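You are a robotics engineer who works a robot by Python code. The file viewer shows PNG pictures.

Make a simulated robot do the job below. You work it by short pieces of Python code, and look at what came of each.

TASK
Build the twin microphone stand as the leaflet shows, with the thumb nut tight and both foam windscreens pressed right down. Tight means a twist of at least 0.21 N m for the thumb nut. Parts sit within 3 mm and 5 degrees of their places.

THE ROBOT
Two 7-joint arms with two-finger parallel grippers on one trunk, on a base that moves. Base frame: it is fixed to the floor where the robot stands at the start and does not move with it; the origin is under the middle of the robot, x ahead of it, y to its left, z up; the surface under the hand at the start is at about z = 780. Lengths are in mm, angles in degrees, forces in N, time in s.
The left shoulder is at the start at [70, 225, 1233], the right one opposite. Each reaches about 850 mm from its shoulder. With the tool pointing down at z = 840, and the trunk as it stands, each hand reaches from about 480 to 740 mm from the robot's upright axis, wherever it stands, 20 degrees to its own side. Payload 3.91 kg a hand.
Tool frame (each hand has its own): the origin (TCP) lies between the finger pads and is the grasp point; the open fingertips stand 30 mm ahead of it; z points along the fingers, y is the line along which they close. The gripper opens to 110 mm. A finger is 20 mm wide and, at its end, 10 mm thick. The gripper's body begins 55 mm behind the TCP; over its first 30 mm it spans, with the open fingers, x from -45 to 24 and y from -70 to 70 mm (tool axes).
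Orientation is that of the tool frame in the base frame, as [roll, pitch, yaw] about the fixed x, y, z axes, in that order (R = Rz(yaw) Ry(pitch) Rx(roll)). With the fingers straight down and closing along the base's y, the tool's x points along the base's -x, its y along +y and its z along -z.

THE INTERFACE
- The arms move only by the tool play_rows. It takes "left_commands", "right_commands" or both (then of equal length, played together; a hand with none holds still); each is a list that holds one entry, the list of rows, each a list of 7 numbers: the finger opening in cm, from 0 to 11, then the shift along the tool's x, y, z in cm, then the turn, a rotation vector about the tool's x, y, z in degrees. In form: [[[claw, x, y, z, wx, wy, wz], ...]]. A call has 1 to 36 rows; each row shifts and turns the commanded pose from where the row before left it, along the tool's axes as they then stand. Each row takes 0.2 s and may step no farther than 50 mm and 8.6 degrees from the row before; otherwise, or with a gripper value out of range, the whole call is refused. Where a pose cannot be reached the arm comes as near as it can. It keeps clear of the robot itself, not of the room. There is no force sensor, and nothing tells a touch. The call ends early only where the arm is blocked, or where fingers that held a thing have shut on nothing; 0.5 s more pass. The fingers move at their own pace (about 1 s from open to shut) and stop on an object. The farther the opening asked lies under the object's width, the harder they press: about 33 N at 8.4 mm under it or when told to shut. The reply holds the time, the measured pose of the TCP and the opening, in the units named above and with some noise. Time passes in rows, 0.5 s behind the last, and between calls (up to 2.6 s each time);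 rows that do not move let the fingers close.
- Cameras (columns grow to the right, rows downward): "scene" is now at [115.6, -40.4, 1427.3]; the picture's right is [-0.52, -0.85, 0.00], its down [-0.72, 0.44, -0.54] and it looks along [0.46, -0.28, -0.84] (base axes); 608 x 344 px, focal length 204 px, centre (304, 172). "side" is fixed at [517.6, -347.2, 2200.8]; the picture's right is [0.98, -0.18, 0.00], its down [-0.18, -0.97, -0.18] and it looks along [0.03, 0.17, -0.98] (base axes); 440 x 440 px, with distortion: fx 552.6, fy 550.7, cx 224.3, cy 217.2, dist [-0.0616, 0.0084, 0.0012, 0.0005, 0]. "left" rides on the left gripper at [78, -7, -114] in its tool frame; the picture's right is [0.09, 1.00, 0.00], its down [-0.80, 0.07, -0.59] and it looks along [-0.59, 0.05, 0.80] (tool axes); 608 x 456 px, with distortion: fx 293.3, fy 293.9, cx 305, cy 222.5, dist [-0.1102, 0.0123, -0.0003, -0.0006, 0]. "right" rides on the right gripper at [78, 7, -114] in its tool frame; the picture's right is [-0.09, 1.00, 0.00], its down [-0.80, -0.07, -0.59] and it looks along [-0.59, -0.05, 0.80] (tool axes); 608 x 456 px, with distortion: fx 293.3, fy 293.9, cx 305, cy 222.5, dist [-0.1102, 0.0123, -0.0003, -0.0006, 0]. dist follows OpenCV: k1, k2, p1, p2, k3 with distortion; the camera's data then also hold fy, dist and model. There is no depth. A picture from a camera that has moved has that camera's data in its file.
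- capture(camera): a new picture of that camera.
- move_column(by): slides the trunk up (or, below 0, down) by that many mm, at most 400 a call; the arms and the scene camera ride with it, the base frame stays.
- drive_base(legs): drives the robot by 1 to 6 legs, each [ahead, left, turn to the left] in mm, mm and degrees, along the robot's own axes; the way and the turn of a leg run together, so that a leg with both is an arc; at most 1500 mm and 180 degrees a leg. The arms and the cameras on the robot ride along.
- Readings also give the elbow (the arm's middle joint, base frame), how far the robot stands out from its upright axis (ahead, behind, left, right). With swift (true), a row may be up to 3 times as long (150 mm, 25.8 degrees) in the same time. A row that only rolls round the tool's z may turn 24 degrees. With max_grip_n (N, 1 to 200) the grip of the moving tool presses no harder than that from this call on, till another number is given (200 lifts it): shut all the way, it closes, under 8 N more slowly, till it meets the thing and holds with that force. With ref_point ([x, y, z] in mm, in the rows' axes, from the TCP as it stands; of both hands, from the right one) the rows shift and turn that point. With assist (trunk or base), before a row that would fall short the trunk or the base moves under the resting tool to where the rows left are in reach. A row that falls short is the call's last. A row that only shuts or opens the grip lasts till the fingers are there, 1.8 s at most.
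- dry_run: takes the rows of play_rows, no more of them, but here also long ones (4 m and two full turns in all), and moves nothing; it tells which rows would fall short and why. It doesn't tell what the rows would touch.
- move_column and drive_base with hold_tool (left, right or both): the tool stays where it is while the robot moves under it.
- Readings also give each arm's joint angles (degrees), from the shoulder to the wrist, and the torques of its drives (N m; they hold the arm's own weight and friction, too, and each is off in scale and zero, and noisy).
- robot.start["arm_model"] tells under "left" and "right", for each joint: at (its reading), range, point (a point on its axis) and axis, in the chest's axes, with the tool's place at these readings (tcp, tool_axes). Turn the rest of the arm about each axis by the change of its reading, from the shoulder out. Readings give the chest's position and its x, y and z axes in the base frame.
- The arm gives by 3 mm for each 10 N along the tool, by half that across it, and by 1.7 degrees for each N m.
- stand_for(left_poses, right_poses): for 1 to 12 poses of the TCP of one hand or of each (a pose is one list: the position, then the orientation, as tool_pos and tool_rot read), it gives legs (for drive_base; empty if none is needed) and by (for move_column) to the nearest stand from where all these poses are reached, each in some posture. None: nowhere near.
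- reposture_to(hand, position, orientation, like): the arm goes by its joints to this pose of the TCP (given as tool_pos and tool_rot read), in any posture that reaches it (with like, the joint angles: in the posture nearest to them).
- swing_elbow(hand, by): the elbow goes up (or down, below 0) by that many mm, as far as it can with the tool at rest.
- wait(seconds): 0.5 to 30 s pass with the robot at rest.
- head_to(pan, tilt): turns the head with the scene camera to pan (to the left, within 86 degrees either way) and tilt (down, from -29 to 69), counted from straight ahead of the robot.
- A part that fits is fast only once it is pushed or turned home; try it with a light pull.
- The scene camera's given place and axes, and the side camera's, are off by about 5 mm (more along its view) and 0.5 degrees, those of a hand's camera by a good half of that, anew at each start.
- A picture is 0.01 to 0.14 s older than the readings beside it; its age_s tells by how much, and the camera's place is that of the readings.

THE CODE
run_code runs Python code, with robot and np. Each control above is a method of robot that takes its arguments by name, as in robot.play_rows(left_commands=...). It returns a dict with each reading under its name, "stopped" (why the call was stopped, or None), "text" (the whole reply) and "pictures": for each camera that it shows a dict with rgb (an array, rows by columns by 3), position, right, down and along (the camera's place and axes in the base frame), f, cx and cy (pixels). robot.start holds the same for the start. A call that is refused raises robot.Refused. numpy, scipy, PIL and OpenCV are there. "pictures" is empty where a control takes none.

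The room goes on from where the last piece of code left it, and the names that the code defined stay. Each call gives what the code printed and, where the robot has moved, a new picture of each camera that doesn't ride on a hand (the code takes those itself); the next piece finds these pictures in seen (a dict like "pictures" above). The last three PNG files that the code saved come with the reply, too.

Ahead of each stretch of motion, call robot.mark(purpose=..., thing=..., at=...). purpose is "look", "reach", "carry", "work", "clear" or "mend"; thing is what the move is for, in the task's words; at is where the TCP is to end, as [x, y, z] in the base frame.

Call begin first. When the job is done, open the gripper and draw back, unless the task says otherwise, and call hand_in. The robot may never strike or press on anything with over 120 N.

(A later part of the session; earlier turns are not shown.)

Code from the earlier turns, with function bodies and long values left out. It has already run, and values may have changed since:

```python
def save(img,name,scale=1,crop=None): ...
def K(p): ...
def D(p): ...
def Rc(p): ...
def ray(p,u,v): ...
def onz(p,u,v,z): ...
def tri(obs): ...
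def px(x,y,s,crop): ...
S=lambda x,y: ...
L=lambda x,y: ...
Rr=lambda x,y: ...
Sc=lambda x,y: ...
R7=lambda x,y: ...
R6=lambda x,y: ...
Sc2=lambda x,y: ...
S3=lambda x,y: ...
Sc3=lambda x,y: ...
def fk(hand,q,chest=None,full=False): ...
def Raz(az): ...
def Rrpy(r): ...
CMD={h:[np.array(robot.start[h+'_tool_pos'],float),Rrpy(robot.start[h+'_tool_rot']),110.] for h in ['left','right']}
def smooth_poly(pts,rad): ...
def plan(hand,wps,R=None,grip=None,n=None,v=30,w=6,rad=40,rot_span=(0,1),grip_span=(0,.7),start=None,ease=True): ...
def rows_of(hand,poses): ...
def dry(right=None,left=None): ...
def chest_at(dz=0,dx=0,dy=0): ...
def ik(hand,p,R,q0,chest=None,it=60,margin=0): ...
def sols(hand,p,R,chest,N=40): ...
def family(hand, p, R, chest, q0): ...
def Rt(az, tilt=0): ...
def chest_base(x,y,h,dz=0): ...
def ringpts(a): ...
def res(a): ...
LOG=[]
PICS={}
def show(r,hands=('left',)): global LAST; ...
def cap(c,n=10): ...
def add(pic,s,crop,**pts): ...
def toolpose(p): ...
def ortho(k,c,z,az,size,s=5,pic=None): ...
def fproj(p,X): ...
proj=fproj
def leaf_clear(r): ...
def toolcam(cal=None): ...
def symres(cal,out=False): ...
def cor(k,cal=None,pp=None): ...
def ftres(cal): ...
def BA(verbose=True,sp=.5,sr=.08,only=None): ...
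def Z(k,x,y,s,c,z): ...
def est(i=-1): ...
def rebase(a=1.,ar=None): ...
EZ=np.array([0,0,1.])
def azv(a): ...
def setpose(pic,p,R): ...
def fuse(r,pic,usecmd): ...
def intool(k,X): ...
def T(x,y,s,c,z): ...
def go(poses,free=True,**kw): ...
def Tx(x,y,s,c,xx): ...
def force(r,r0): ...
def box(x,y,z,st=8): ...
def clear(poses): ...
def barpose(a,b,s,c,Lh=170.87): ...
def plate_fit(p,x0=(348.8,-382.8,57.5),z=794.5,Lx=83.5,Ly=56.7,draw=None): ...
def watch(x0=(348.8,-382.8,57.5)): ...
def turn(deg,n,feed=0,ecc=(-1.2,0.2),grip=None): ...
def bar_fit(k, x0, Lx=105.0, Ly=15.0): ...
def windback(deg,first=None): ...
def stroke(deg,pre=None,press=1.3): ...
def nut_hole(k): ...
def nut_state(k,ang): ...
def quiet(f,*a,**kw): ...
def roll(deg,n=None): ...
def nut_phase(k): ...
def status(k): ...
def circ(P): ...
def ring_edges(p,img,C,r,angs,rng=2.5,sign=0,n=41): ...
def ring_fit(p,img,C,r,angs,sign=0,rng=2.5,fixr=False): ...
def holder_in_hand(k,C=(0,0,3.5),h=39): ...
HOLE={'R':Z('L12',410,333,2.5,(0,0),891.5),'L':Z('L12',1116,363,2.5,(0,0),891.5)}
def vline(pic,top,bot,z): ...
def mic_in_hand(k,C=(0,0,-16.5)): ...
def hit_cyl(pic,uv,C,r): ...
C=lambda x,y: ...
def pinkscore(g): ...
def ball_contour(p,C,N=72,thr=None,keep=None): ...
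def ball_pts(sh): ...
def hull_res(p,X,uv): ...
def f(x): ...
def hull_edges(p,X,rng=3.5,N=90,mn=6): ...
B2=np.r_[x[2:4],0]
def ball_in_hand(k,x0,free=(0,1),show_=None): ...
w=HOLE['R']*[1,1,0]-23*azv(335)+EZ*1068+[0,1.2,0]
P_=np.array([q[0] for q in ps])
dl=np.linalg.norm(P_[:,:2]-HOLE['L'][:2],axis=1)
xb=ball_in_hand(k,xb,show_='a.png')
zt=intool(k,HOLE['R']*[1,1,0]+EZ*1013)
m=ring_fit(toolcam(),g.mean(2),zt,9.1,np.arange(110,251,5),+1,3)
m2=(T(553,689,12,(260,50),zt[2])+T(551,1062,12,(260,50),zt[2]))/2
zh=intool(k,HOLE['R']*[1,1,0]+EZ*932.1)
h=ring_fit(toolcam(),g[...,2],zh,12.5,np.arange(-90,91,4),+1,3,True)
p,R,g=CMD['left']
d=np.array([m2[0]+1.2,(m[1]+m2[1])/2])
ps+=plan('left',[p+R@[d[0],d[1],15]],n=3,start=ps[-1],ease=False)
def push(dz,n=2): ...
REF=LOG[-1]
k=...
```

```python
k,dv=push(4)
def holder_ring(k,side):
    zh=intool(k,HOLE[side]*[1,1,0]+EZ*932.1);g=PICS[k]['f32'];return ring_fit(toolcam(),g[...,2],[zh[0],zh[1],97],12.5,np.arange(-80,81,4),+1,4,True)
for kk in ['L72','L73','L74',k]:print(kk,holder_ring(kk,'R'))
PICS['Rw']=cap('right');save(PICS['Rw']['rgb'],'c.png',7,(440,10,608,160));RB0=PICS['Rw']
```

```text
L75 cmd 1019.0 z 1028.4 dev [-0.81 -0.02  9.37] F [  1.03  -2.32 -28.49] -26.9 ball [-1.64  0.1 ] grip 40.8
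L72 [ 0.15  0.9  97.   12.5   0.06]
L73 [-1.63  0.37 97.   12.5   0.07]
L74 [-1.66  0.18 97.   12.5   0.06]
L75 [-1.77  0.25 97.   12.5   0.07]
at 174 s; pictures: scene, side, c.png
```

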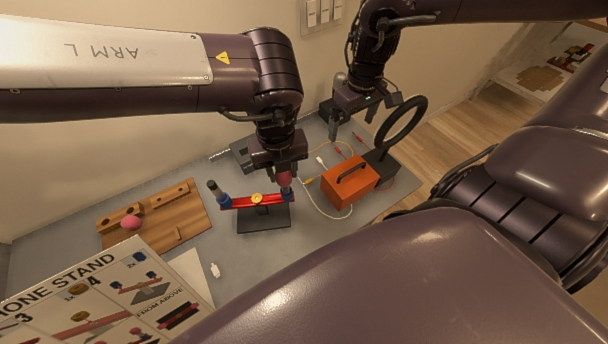

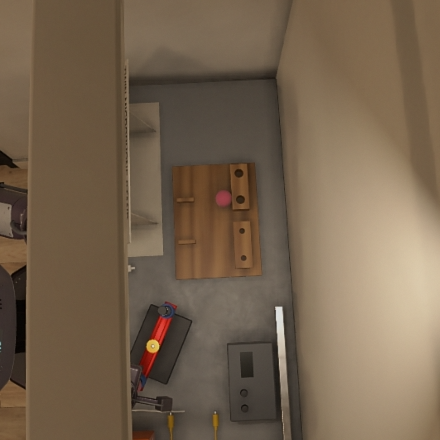

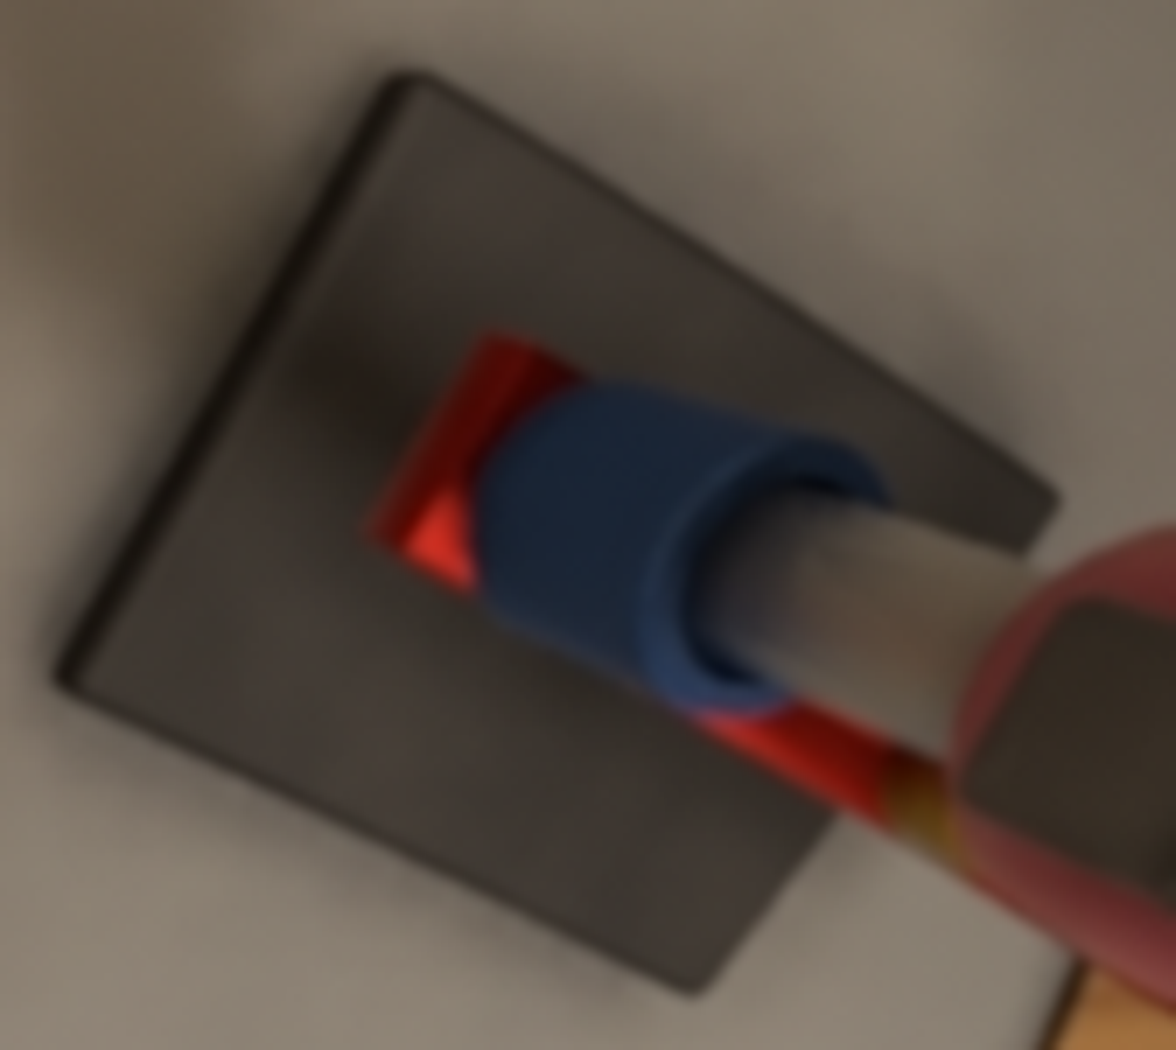

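```python
p,R,g=CMD['left']
k=go(plan('left',[p*[1,1,0]+EZ*1032],n=4),free=False);F=force(LOG[-1],REF);print(F)
if (PICS[k]['meas'][0]-CMD['left'][0])[2]>-2.2:
    k=go(plan('left',[p*[1,1,0]+EZ*1050],n=4),free=False);print(force(LOG[-1],REF))
PICS['Rw']=cap('right');save(PICS['Rw']['rgb'],'c.png',7,(440,10,608,160));ball_in_hand(k,xb,show_='a.png')
```

```text
t 174.8 stopped: None
left [304.4, -454.8, 1031.2] [179.9, -0.1, -25.0] grip 40.8 | cmd [ 305.3  -453.24 1032.  ] 
  q [122.4, -11.1, -106.7, 93.3, -64.4, 30.1, -0.7] tau [13.29, 5.51, 7.34, -3.57, -0.06, 0.1, 0.01] elbow [301.3, -165.1, 1381.0] chest [-31.8, -275.4, 1232.4]
  L76 tool by cam [ 304.76 -454.52 1031.77] dev [-0.54 -1.28 -0.23] rot dev (base) [0.   0.05 0.01] leaflet 294
  mean dev [-0.72 -1.42 -0.52] [-0.07  0.    0.  ]
(array([-0.85,  0.75,  2.4 ]), np.float64(1.6384588019346584))
t 176.1 stopped: None
left [304.9, -454.1, 1047.9] [179.9, -0.1, -25.0] grip 40.8 | cmd [ 305.3  -453.24 1050.  ] 
  q [124.2, -10.3, -105.3, 93.1, -65.7, 32.0, -1.3] tau [13.11, 5.23, 7.3, -3.67, -0.12, 0.06, 0.03] elbow [295.2, -161.0, 1393.7] chest [-32.0, -275.3, 1232.6]
  L77 tool by cam [ 304.69 -453.26 1048.03] dev [-0.61 -0.01 -1.97] rot dev (base) [-0.19  0.01 -0.1 ] leaflet 293
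  mean dev [-0.5  -0.44 -2.04] [-0.16 -0.02 -0.05]
(array([-0.81,  0.22,  1.58]), np.float64(1.1034337753818082))
L77 ball foot in tool [-1.67  0.08 44.65  0.    0.  ] 90 0.68
at 176 s; pictures: scene, side, c.png, a.png
```

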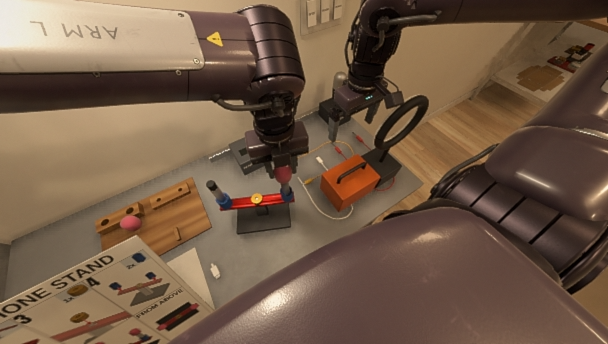

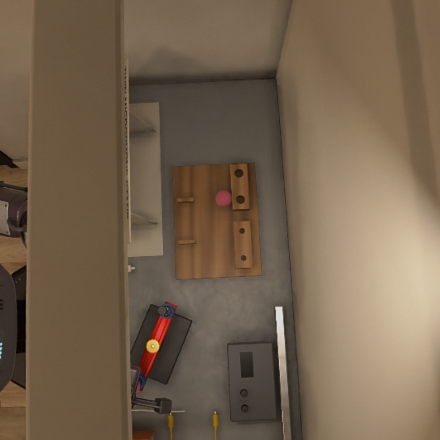

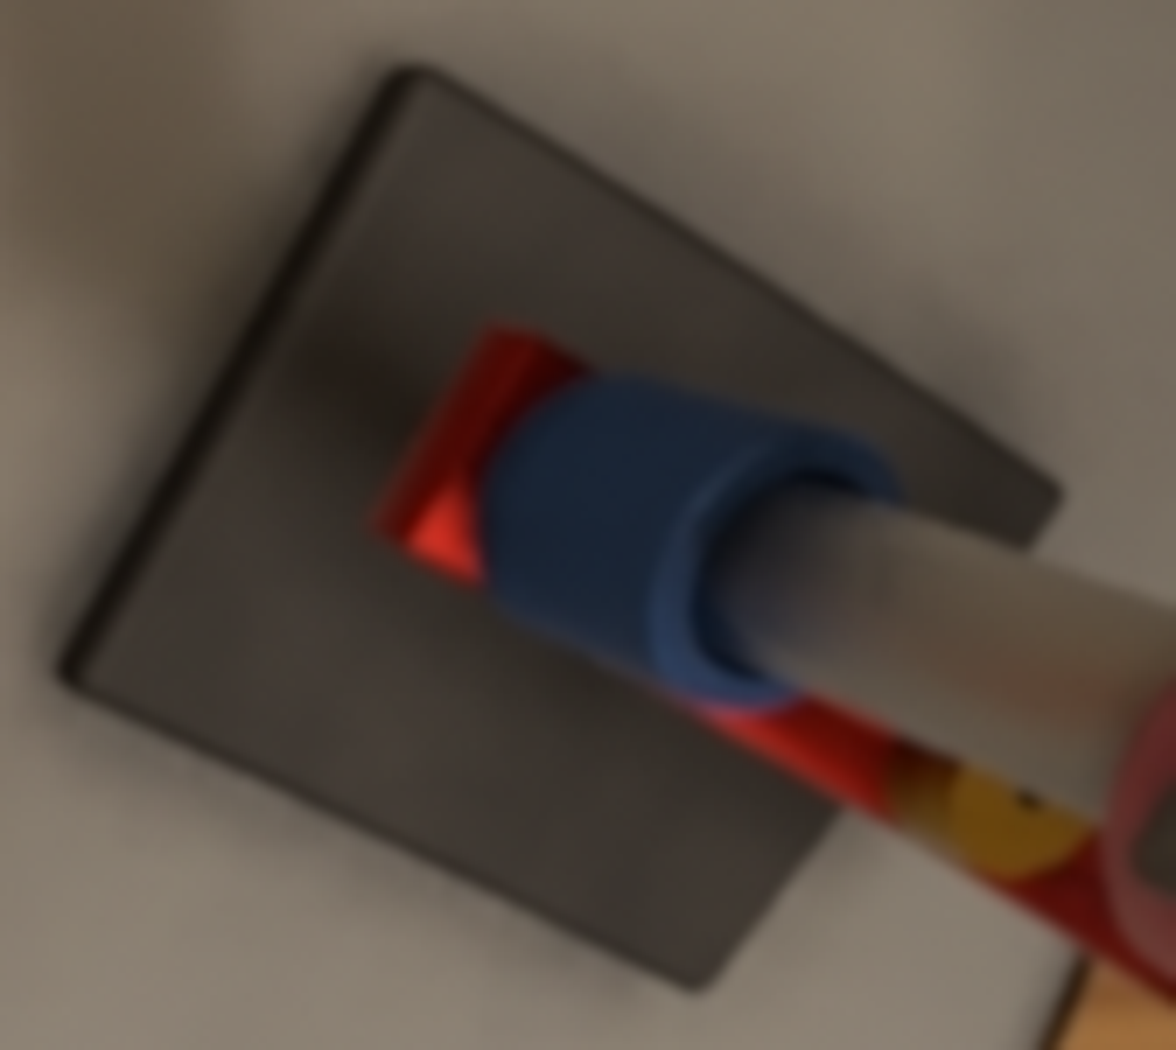

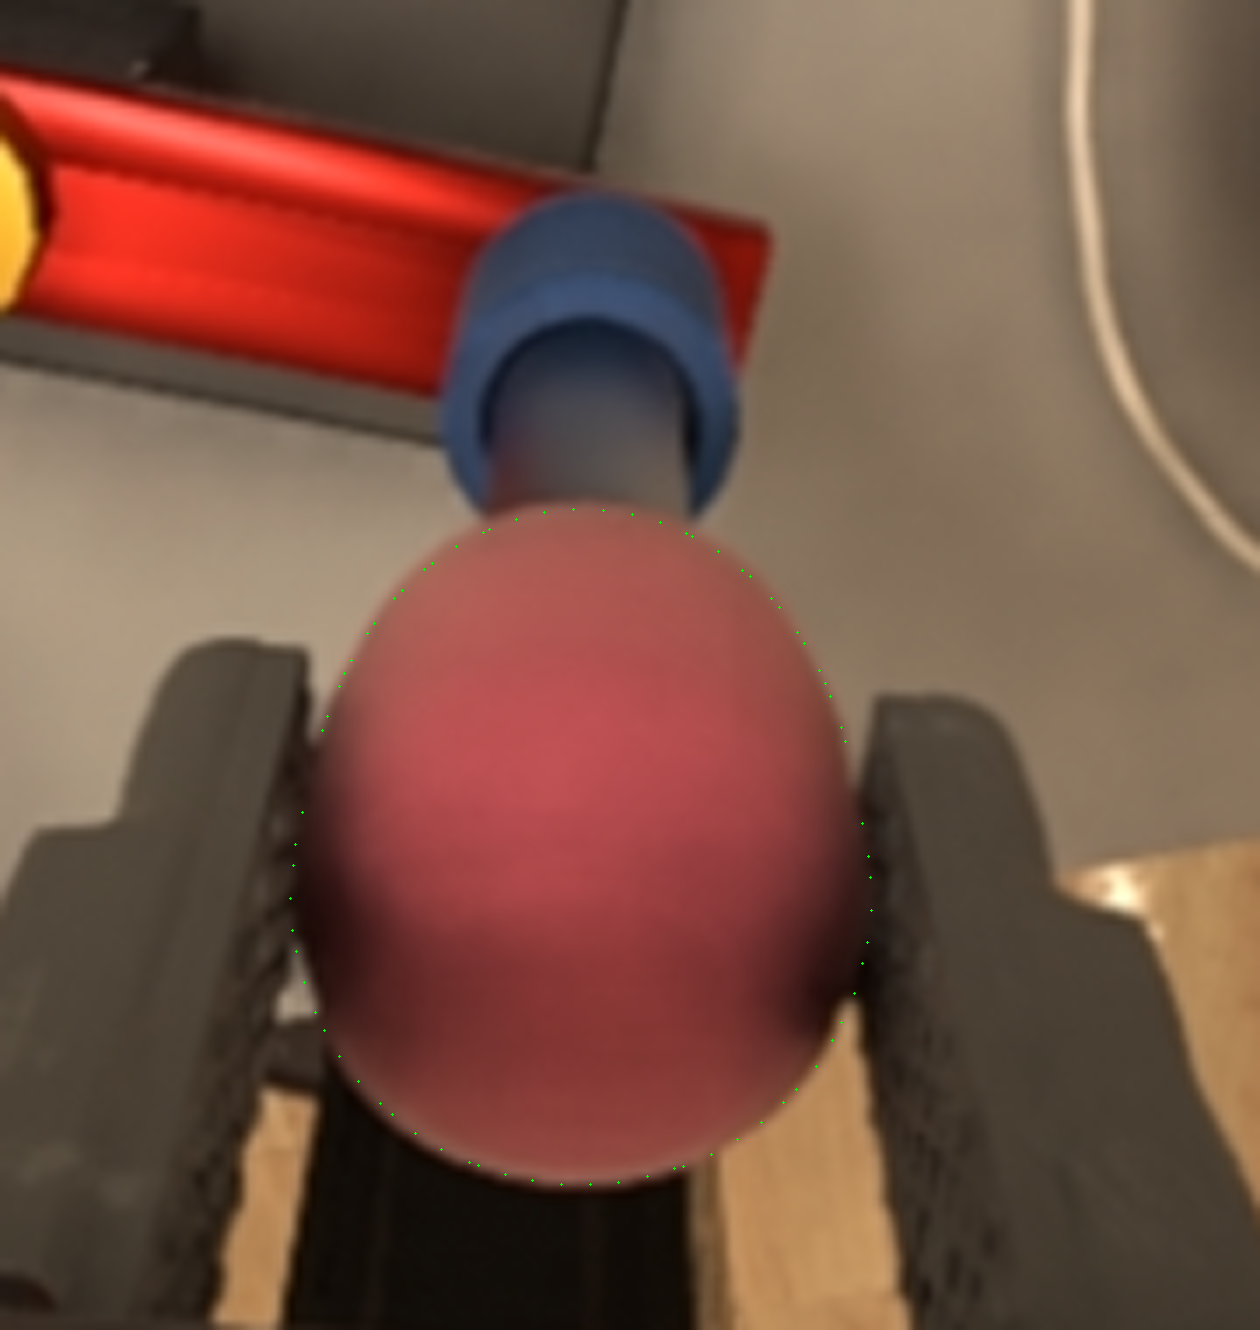

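```python
p,R,g=CMD['left']
k=go(plan('left',[p*[1,1,0]+EZ*1023+R@[0,.4,0]],n=7),free=False);print(force(LOG[-1],REF),holder_ring(k,'R'))
assert abs(PICS[k]['meas'][0][2]-1028.7)<1.3
robot.mark(purpose='clear',thing='first foam windscreen',at=[304,-454,1029])
p,R,g=CMD['left'];q=p*[1,1,0]+EZ*1028
k=go([[q,R,0],[q,R,60]]);KB1=k;print(holder_ring(k,'R'))
PICS['Rw']=cap('right');save(PICS['Rw']['rgb'],'c.png',7,(440,10,608,160));ball_in_hand(k,xb,show_='a.png')
```

```text
t 177.9 stopped: None
left [305.9, -455.4, 1028.6] [-179.9, 0.3, -25.0] grip 40.8 | cmd [ 305.13 -453.6  1023.  ] 
  q [122.5, -11.9, -107.8, 92.4, -63.4, 30.8, -0.7] tau [8.69, 1.99, 3.08, -1.2, 0.17, -0.12, -0.04] elbow [299.4, -174.0, 1382.2] chest [-34.8, -274.4, 1233.6]
  L78 tool by cam [ 305.06 -454.23 1029.71] dev [-0.08 -0.62  6.71] rot dev (base) [ 0.22  0.31 -0.03] leaflet 295
  mean dev [ 0.35 -1.21  6.15] [ 0.22  0.27 -0.02]
(array([  0.27,  -0.67, -15.4 ]), np.float64(-14.962481637336886)) [-1.8   0.02 97.   12.5   0.07]
t 178.8 stopped: None
left [304.0, -454.2, 1025.4] [-179.9, 0.2, -25.0] grip 59.7 | cmd [ 305.13 -453.6  1028.  ] 
  q [122.4, -11.6, -107.7, 93.1, -63.4, 30.2, -0.3] tau [12.16, 5.39, 6.61, -3.36, 0.08, 0.0, 0.04] elbow [297.2, -168.4, 1384.8] chest [-31.8, -274.2, 1232.4]
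  L79 tool by cam [ 304.59 -453.76 1026.32] dev [-0.54 -0.16 -1.68] rot dev (base) [0.25 0.23 0.03] leaflet 293
  mean dev [-0.84 -0.38 -2.14] [0.21 0.19 0.02]
[-1.6   0.44 97.   12.5   0.12]
L79 ball foot in tool [-1.25  0.13 44.65  0.    0.  ] 90 0.54
at 179 s; pictures: scene, side, c.png, a.png
```

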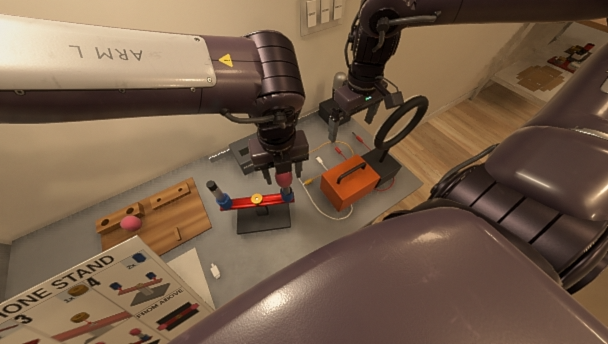

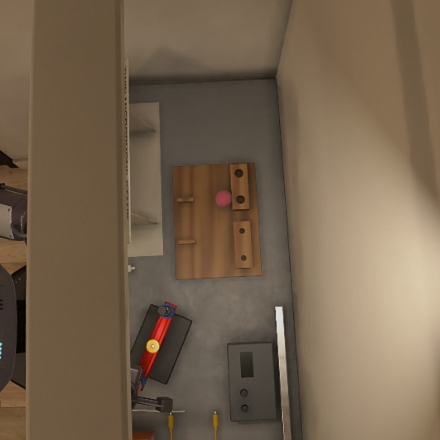

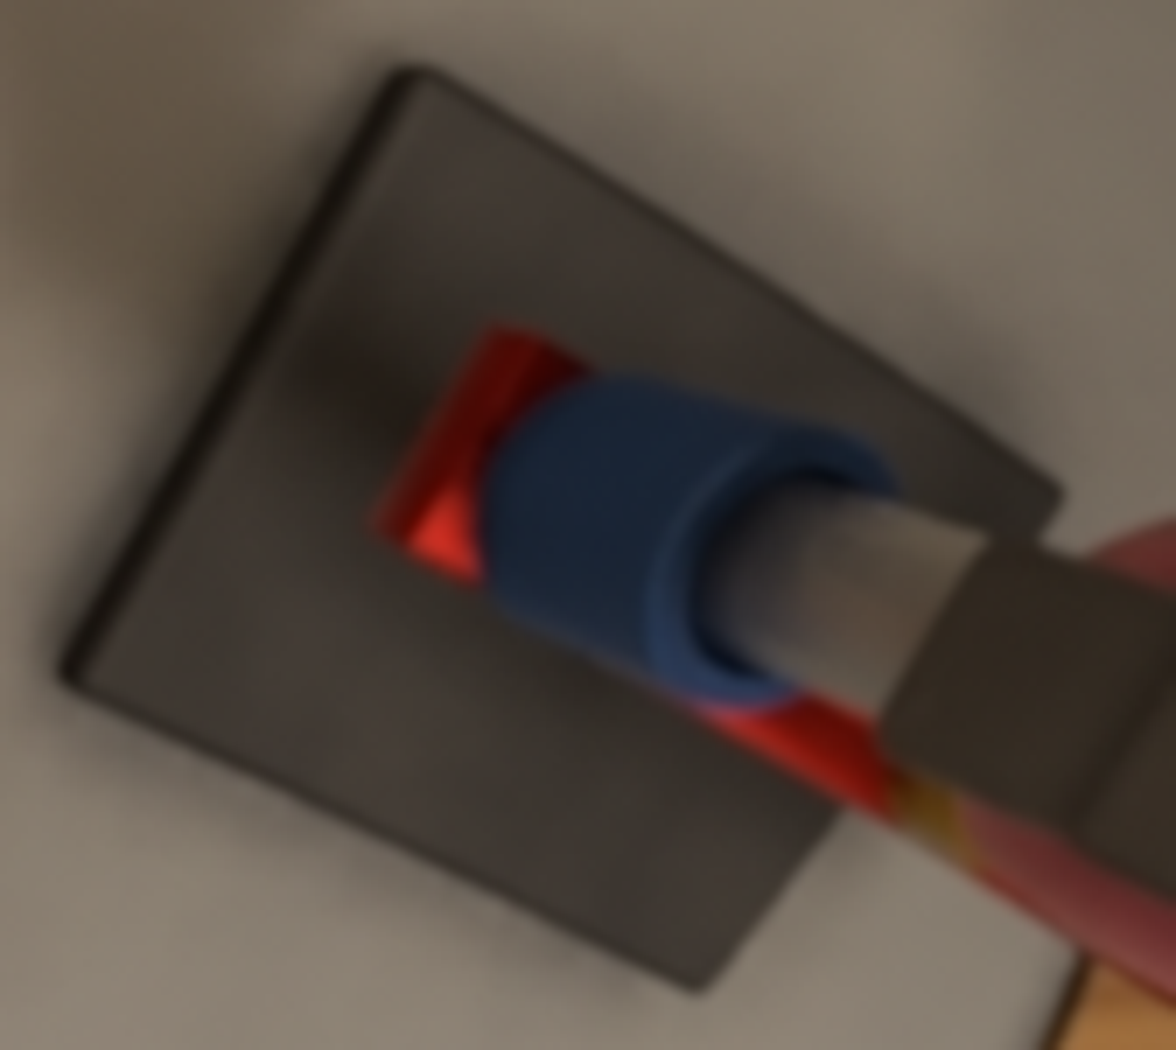

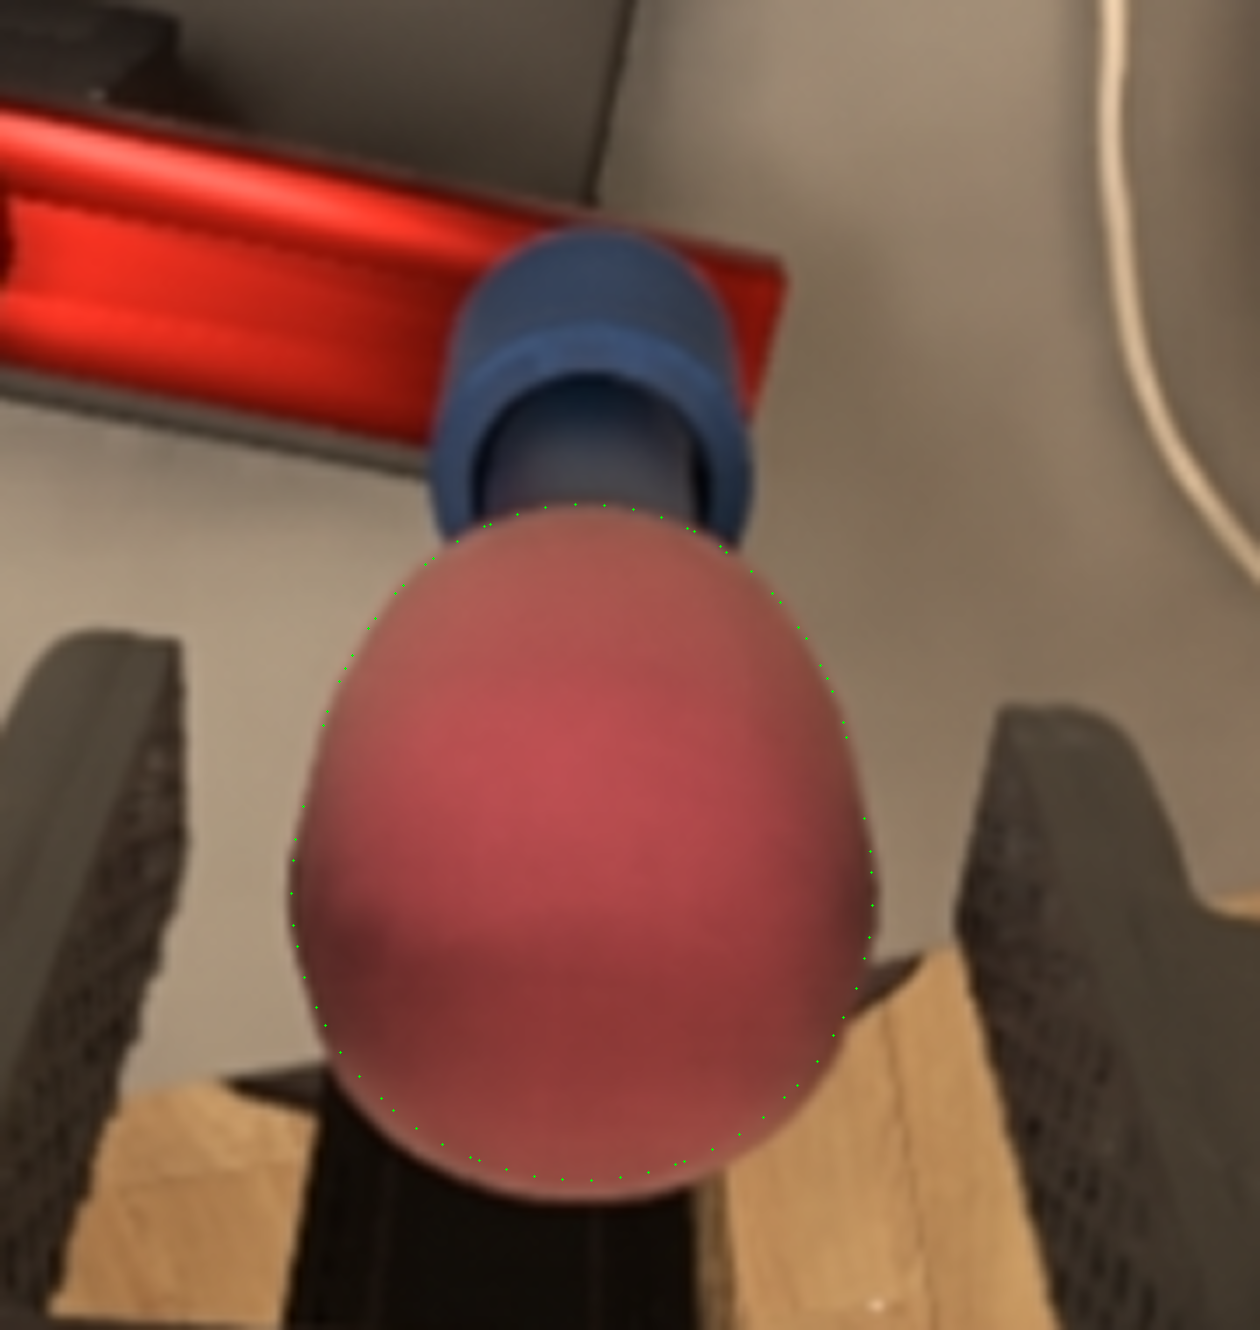

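```python
OFF=np.array([-.3,1.0,0]);q=CMD['left'][0]
robot.mark(purpose='reach',thing='second foam windscreen',at=[574,-52,835])
ps=plan('left',[q+EZ*36],n=3,ease=False)
ps+=plan('left',[q*[1,1,0]+EZ*1100,[440,-290,1085],B2+OFF+EZ*945,B2+OFF+EZ*880],Raz(352.5),grip=60,rad=[30,70,40],rot_span=(.05,.85),v=29,start=ps[-1]);print(clear(ps));assert clear(ps)[0]>35
P_=np.array([q[0] for q in ps]);dl=np.linalg.norm(P_[:,:2]-HOLE['L'][:2],axis=1);assert (P_[dl<70,2]>1060).all()
k=go(ps);z0=intool(k,B2+EZ*790.3);print(z0);xb=ball_in_hand(k,z0,show_='b.png')
save(PICS[k]['rgb'],'a.png',4,(110,0,510,270))
```

```text
(106, 16, 'wall', 47, 'rows', 29)
t 185.5 stopped: None
left [574.0, -51.1, 881.3] [-180.0, 0.2, -7.8] grip 59.7 | cmd [573.99 -50.82 880.  ] 
  q [99.1, 36.4, -125.5, 71.0, -63.5, 16.3, -53.8] tau [18.46, -1.92, 7.06, -1.8, -0.05, -0.03, -0.05] elbow [333.0, 69.1, 1260.4] chest [-30.6, -271.9, 1232.6]
  L80 tool by cam [575.18 -52.29 880.35] dev [ 1.19 -1.48  0.35] rot dev (base) [ 0.13  0.25 -0.33] leaflet 173
  mean dev [ 0.6  -0.88  0.83] [ 0.08  0.23 -0.31]
[ 0.2   0.47 90.25]
L80 ball foot in tool [ 0.84 -0.71 90.25  0.    0.  ] 80 0.38
at 186 s; pictures: scene, side, b.png, a.png
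```

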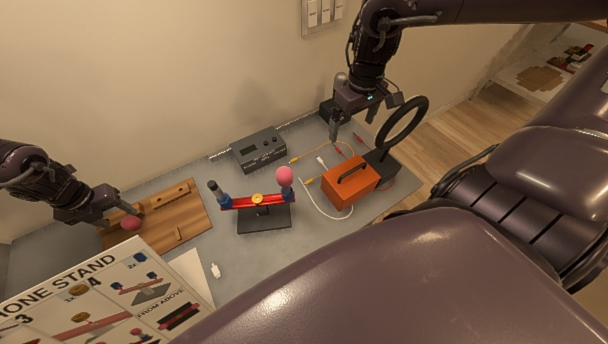

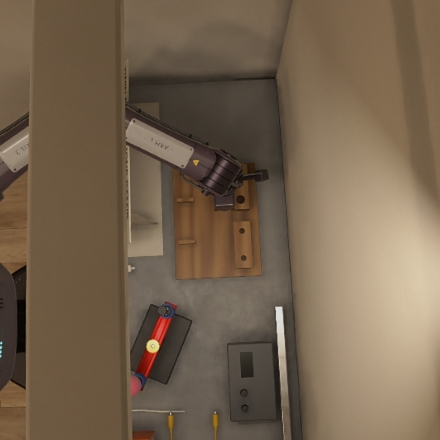

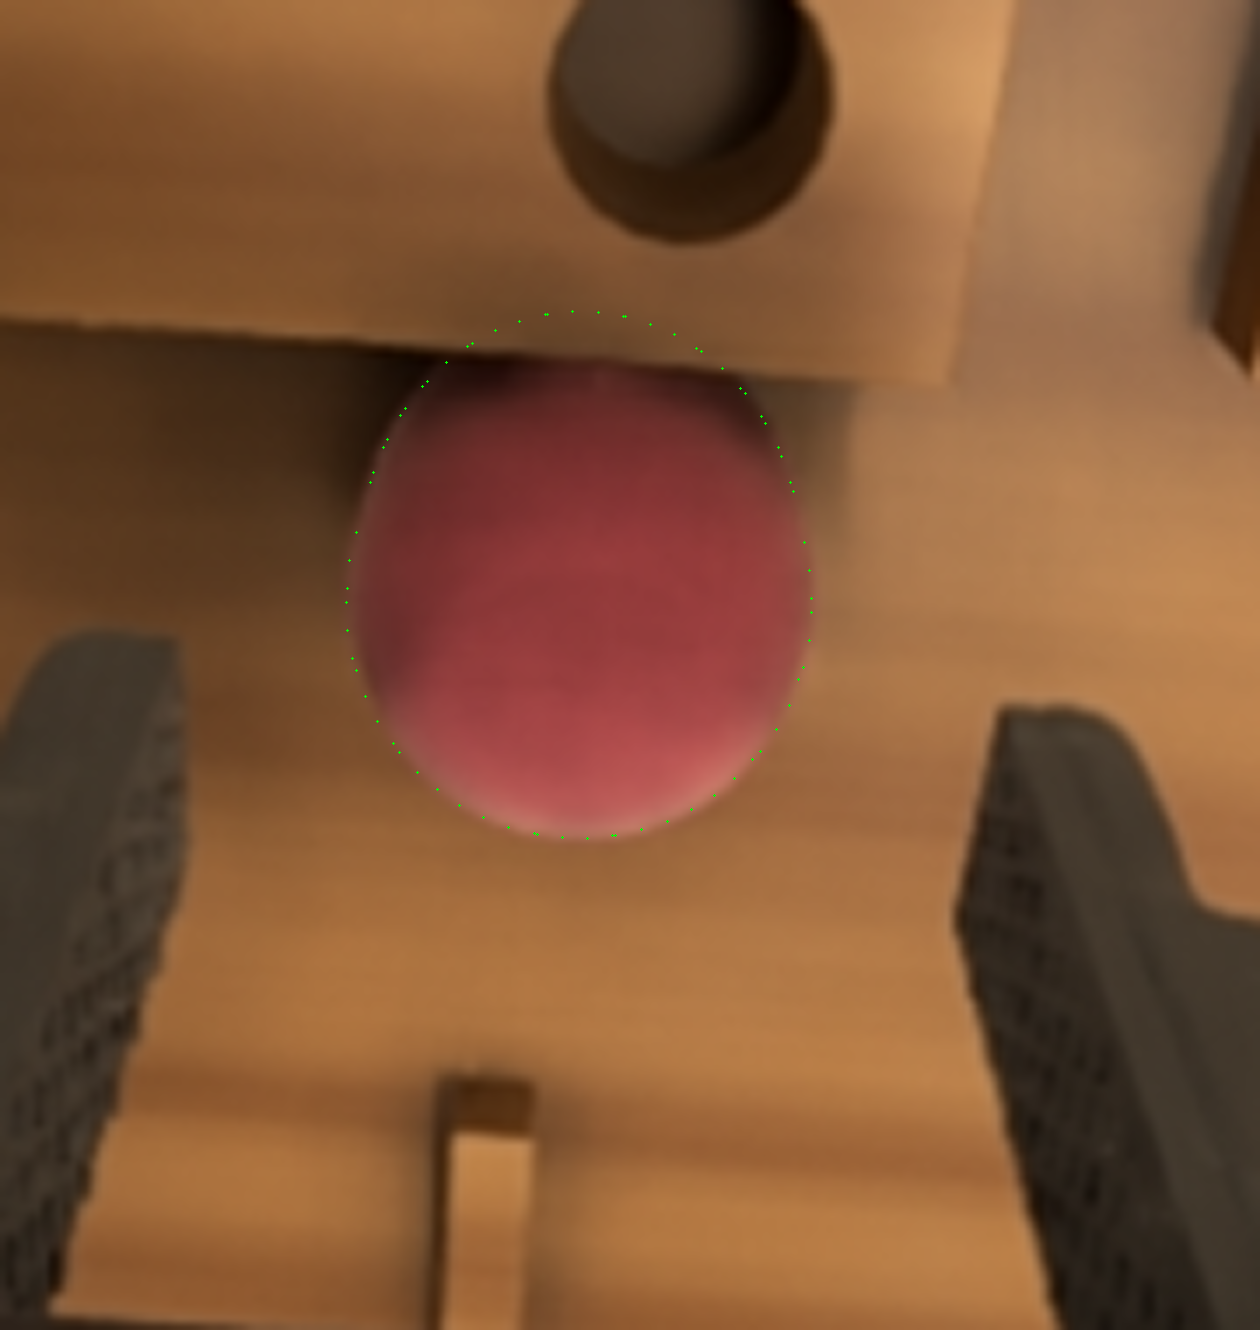

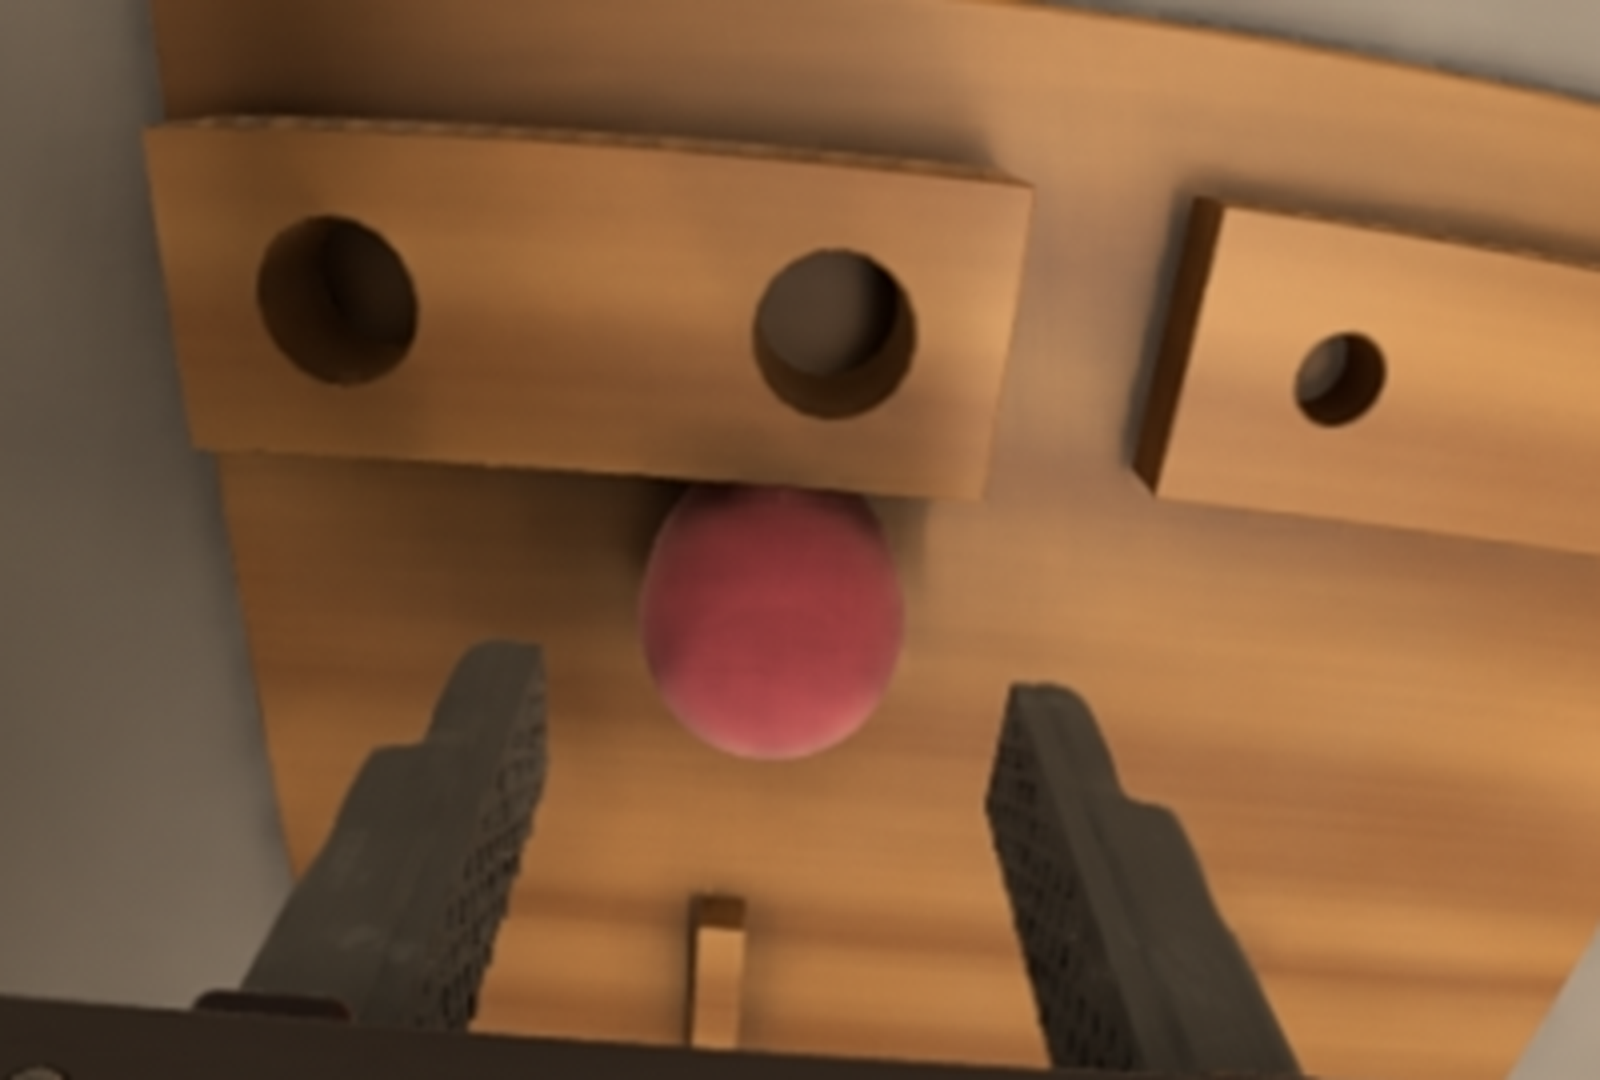

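```python
print(CMD['left'])
import inspect
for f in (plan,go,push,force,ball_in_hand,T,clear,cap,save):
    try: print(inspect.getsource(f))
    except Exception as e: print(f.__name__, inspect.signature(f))
k=cap('left')
print(k)
save(PICS[k]['rgb'],'a.png',2)
```

```text
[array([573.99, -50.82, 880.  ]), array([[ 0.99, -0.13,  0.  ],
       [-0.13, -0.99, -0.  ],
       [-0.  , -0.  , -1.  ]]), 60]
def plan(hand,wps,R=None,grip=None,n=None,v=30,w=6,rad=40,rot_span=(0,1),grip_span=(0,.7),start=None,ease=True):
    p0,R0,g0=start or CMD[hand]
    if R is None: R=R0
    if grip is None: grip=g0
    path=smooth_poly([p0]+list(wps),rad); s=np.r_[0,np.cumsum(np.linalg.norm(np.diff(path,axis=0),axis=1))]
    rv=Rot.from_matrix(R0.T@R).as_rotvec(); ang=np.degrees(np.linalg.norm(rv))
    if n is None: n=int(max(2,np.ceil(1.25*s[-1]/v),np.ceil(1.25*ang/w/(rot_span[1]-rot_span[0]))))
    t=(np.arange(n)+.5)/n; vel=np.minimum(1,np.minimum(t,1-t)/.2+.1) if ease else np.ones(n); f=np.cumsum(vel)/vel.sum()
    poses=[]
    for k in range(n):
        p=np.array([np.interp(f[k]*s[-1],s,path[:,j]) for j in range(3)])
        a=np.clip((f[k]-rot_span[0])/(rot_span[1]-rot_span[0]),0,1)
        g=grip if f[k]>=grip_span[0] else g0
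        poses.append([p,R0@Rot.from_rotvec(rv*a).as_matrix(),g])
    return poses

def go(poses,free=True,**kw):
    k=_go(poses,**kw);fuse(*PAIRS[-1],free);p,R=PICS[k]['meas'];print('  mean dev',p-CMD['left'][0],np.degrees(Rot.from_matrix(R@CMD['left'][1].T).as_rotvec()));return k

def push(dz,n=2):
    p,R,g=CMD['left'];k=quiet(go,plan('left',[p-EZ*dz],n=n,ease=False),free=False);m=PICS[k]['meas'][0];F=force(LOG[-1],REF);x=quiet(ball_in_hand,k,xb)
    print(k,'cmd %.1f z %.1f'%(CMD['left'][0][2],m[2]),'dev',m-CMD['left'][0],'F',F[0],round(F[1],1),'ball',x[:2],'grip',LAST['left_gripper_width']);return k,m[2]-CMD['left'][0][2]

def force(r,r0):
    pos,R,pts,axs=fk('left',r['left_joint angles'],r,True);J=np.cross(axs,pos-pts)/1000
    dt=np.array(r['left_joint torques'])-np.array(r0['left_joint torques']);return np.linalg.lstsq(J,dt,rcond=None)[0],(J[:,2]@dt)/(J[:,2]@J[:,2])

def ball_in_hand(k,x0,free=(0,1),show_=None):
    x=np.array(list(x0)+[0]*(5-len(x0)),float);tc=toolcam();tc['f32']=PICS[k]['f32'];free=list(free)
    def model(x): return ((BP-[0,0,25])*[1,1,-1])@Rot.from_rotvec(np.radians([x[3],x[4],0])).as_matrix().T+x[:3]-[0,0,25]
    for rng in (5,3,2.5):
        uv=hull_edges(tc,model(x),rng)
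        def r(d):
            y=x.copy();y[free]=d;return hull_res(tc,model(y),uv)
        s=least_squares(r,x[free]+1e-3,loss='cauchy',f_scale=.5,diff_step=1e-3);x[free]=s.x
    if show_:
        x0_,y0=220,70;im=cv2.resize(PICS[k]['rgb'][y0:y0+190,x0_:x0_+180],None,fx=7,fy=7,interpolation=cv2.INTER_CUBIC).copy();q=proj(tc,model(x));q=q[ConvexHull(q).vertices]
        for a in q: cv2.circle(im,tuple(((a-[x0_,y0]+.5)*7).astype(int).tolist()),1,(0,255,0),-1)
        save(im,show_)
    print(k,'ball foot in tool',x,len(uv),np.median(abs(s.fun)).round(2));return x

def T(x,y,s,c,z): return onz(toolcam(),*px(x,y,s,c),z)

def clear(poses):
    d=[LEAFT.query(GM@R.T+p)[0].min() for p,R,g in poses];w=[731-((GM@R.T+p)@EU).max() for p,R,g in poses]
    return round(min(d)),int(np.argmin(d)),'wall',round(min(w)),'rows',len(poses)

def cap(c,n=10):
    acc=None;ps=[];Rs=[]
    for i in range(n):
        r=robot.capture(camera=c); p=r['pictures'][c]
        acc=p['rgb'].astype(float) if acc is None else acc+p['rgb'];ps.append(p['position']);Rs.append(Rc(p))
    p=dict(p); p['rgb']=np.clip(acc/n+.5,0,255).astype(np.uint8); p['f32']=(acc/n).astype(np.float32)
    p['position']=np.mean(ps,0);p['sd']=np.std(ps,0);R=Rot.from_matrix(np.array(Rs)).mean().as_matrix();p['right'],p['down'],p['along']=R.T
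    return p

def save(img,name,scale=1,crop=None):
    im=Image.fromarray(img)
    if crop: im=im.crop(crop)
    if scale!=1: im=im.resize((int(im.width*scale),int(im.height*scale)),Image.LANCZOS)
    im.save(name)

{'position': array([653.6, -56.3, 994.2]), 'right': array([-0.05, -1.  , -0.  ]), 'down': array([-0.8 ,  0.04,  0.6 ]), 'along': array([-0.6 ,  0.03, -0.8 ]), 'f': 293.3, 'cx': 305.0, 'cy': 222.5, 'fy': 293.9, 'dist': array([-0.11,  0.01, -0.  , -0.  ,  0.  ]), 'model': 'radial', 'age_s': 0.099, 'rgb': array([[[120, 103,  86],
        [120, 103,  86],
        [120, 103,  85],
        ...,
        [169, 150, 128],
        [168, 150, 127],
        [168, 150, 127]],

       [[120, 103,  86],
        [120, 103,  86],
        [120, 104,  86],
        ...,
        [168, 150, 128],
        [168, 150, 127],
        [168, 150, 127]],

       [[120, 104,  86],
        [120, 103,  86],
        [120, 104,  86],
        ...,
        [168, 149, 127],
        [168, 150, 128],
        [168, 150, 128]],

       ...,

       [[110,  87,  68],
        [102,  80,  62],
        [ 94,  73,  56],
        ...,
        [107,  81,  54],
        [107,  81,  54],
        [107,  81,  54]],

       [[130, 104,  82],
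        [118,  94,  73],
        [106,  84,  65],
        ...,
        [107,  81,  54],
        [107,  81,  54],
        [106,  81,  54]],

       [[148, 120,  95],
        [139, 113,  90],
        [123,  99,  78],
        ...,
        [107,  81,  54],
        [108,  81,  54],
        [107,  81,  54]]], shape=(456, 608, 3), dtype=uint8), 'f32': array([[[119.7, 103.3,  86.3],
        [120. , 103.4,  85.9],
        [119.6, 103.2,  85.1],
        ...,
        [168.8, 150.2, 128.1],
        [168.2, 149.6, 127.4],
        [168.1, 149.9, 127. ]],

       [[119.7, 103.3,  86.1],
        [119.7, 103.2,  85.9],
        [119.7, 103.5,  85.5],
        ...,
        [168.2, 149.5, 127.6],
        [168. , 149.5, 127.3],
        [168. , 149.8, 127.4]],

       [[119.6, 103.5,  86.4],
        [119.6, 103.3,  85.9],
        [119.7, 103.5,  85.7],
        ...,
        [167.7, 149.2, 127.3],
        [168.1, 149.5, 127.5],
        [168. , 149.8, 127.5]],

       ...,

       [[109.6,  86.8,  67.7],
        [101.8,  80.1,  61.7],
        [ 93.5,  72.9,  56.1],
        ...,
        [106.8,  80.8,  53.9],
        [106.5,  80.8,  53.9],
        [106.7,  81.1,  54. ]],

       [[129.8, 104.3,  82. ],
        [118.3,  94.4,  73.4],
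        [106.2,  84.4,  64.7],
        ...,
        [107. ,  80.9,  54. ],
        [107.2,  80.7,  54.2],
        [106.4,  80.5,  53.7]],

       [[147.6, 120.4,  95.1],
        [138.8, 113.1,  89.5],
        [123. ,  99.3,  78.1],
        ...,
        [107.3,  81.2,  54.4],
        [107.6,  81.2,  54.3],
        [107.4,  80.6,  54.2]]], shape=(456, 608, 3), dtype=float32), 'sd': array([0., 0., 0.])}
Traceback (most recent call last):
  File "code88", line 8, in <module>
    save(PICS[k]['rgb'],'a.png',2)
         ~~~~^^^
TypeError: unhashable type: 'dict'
at 186 s; pictures: none, as the robot has not moved
```

```python
robot.mark(purpose='reach',thing='second foam windscreen',at=[574,-51,835])
p,R,g=CMD['left']
k=go(plan('left',[p+R@[0,-.7,10],p+R@[0,-.7,45.5]],n=5,rad=10))
xb=ball_in_hand(k,intool(k,B2+EZ*790.3),show_='a.png')
print(intool(k,B2+EZ*790.3))
save(PICS[k]['rgb'],'b.png',2)
```

```text
t 186.9 stopped: None
left [572.7, -51.7, 835.0] [-180.0, 0.3, -7.9] grip 59.7 | cmd [574.08 -50.12 834.5 ] 
  q [93.2, 34.4, -125.8, 66.9, -59.2, 15.1, -54.3] tau [18.62, -0.52, 6.57, -1.63, 0.12, -0.03, 0.0] elbow [339.9, 64.6, 1236.7] chest [-30.5, -272.0, 1232.6]
  L81 tool by cam [572.95 -52.02 833.75] dev [-1.13 -1.89 -0.75] rot dev (base) [ 0.22  0.32 -0.25] leaflet 143
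  mean dev [-1.26 -1.74 -0.13] [ 0.13  0.31 -0.33]
L81 ball foot in tool [ 2.13 -0.54 44.11  0.    0.  ] 70 0.36
[ 1.27  0.44 44.11]
at 187 s; pictures: scene, side, a.png, b.png
```

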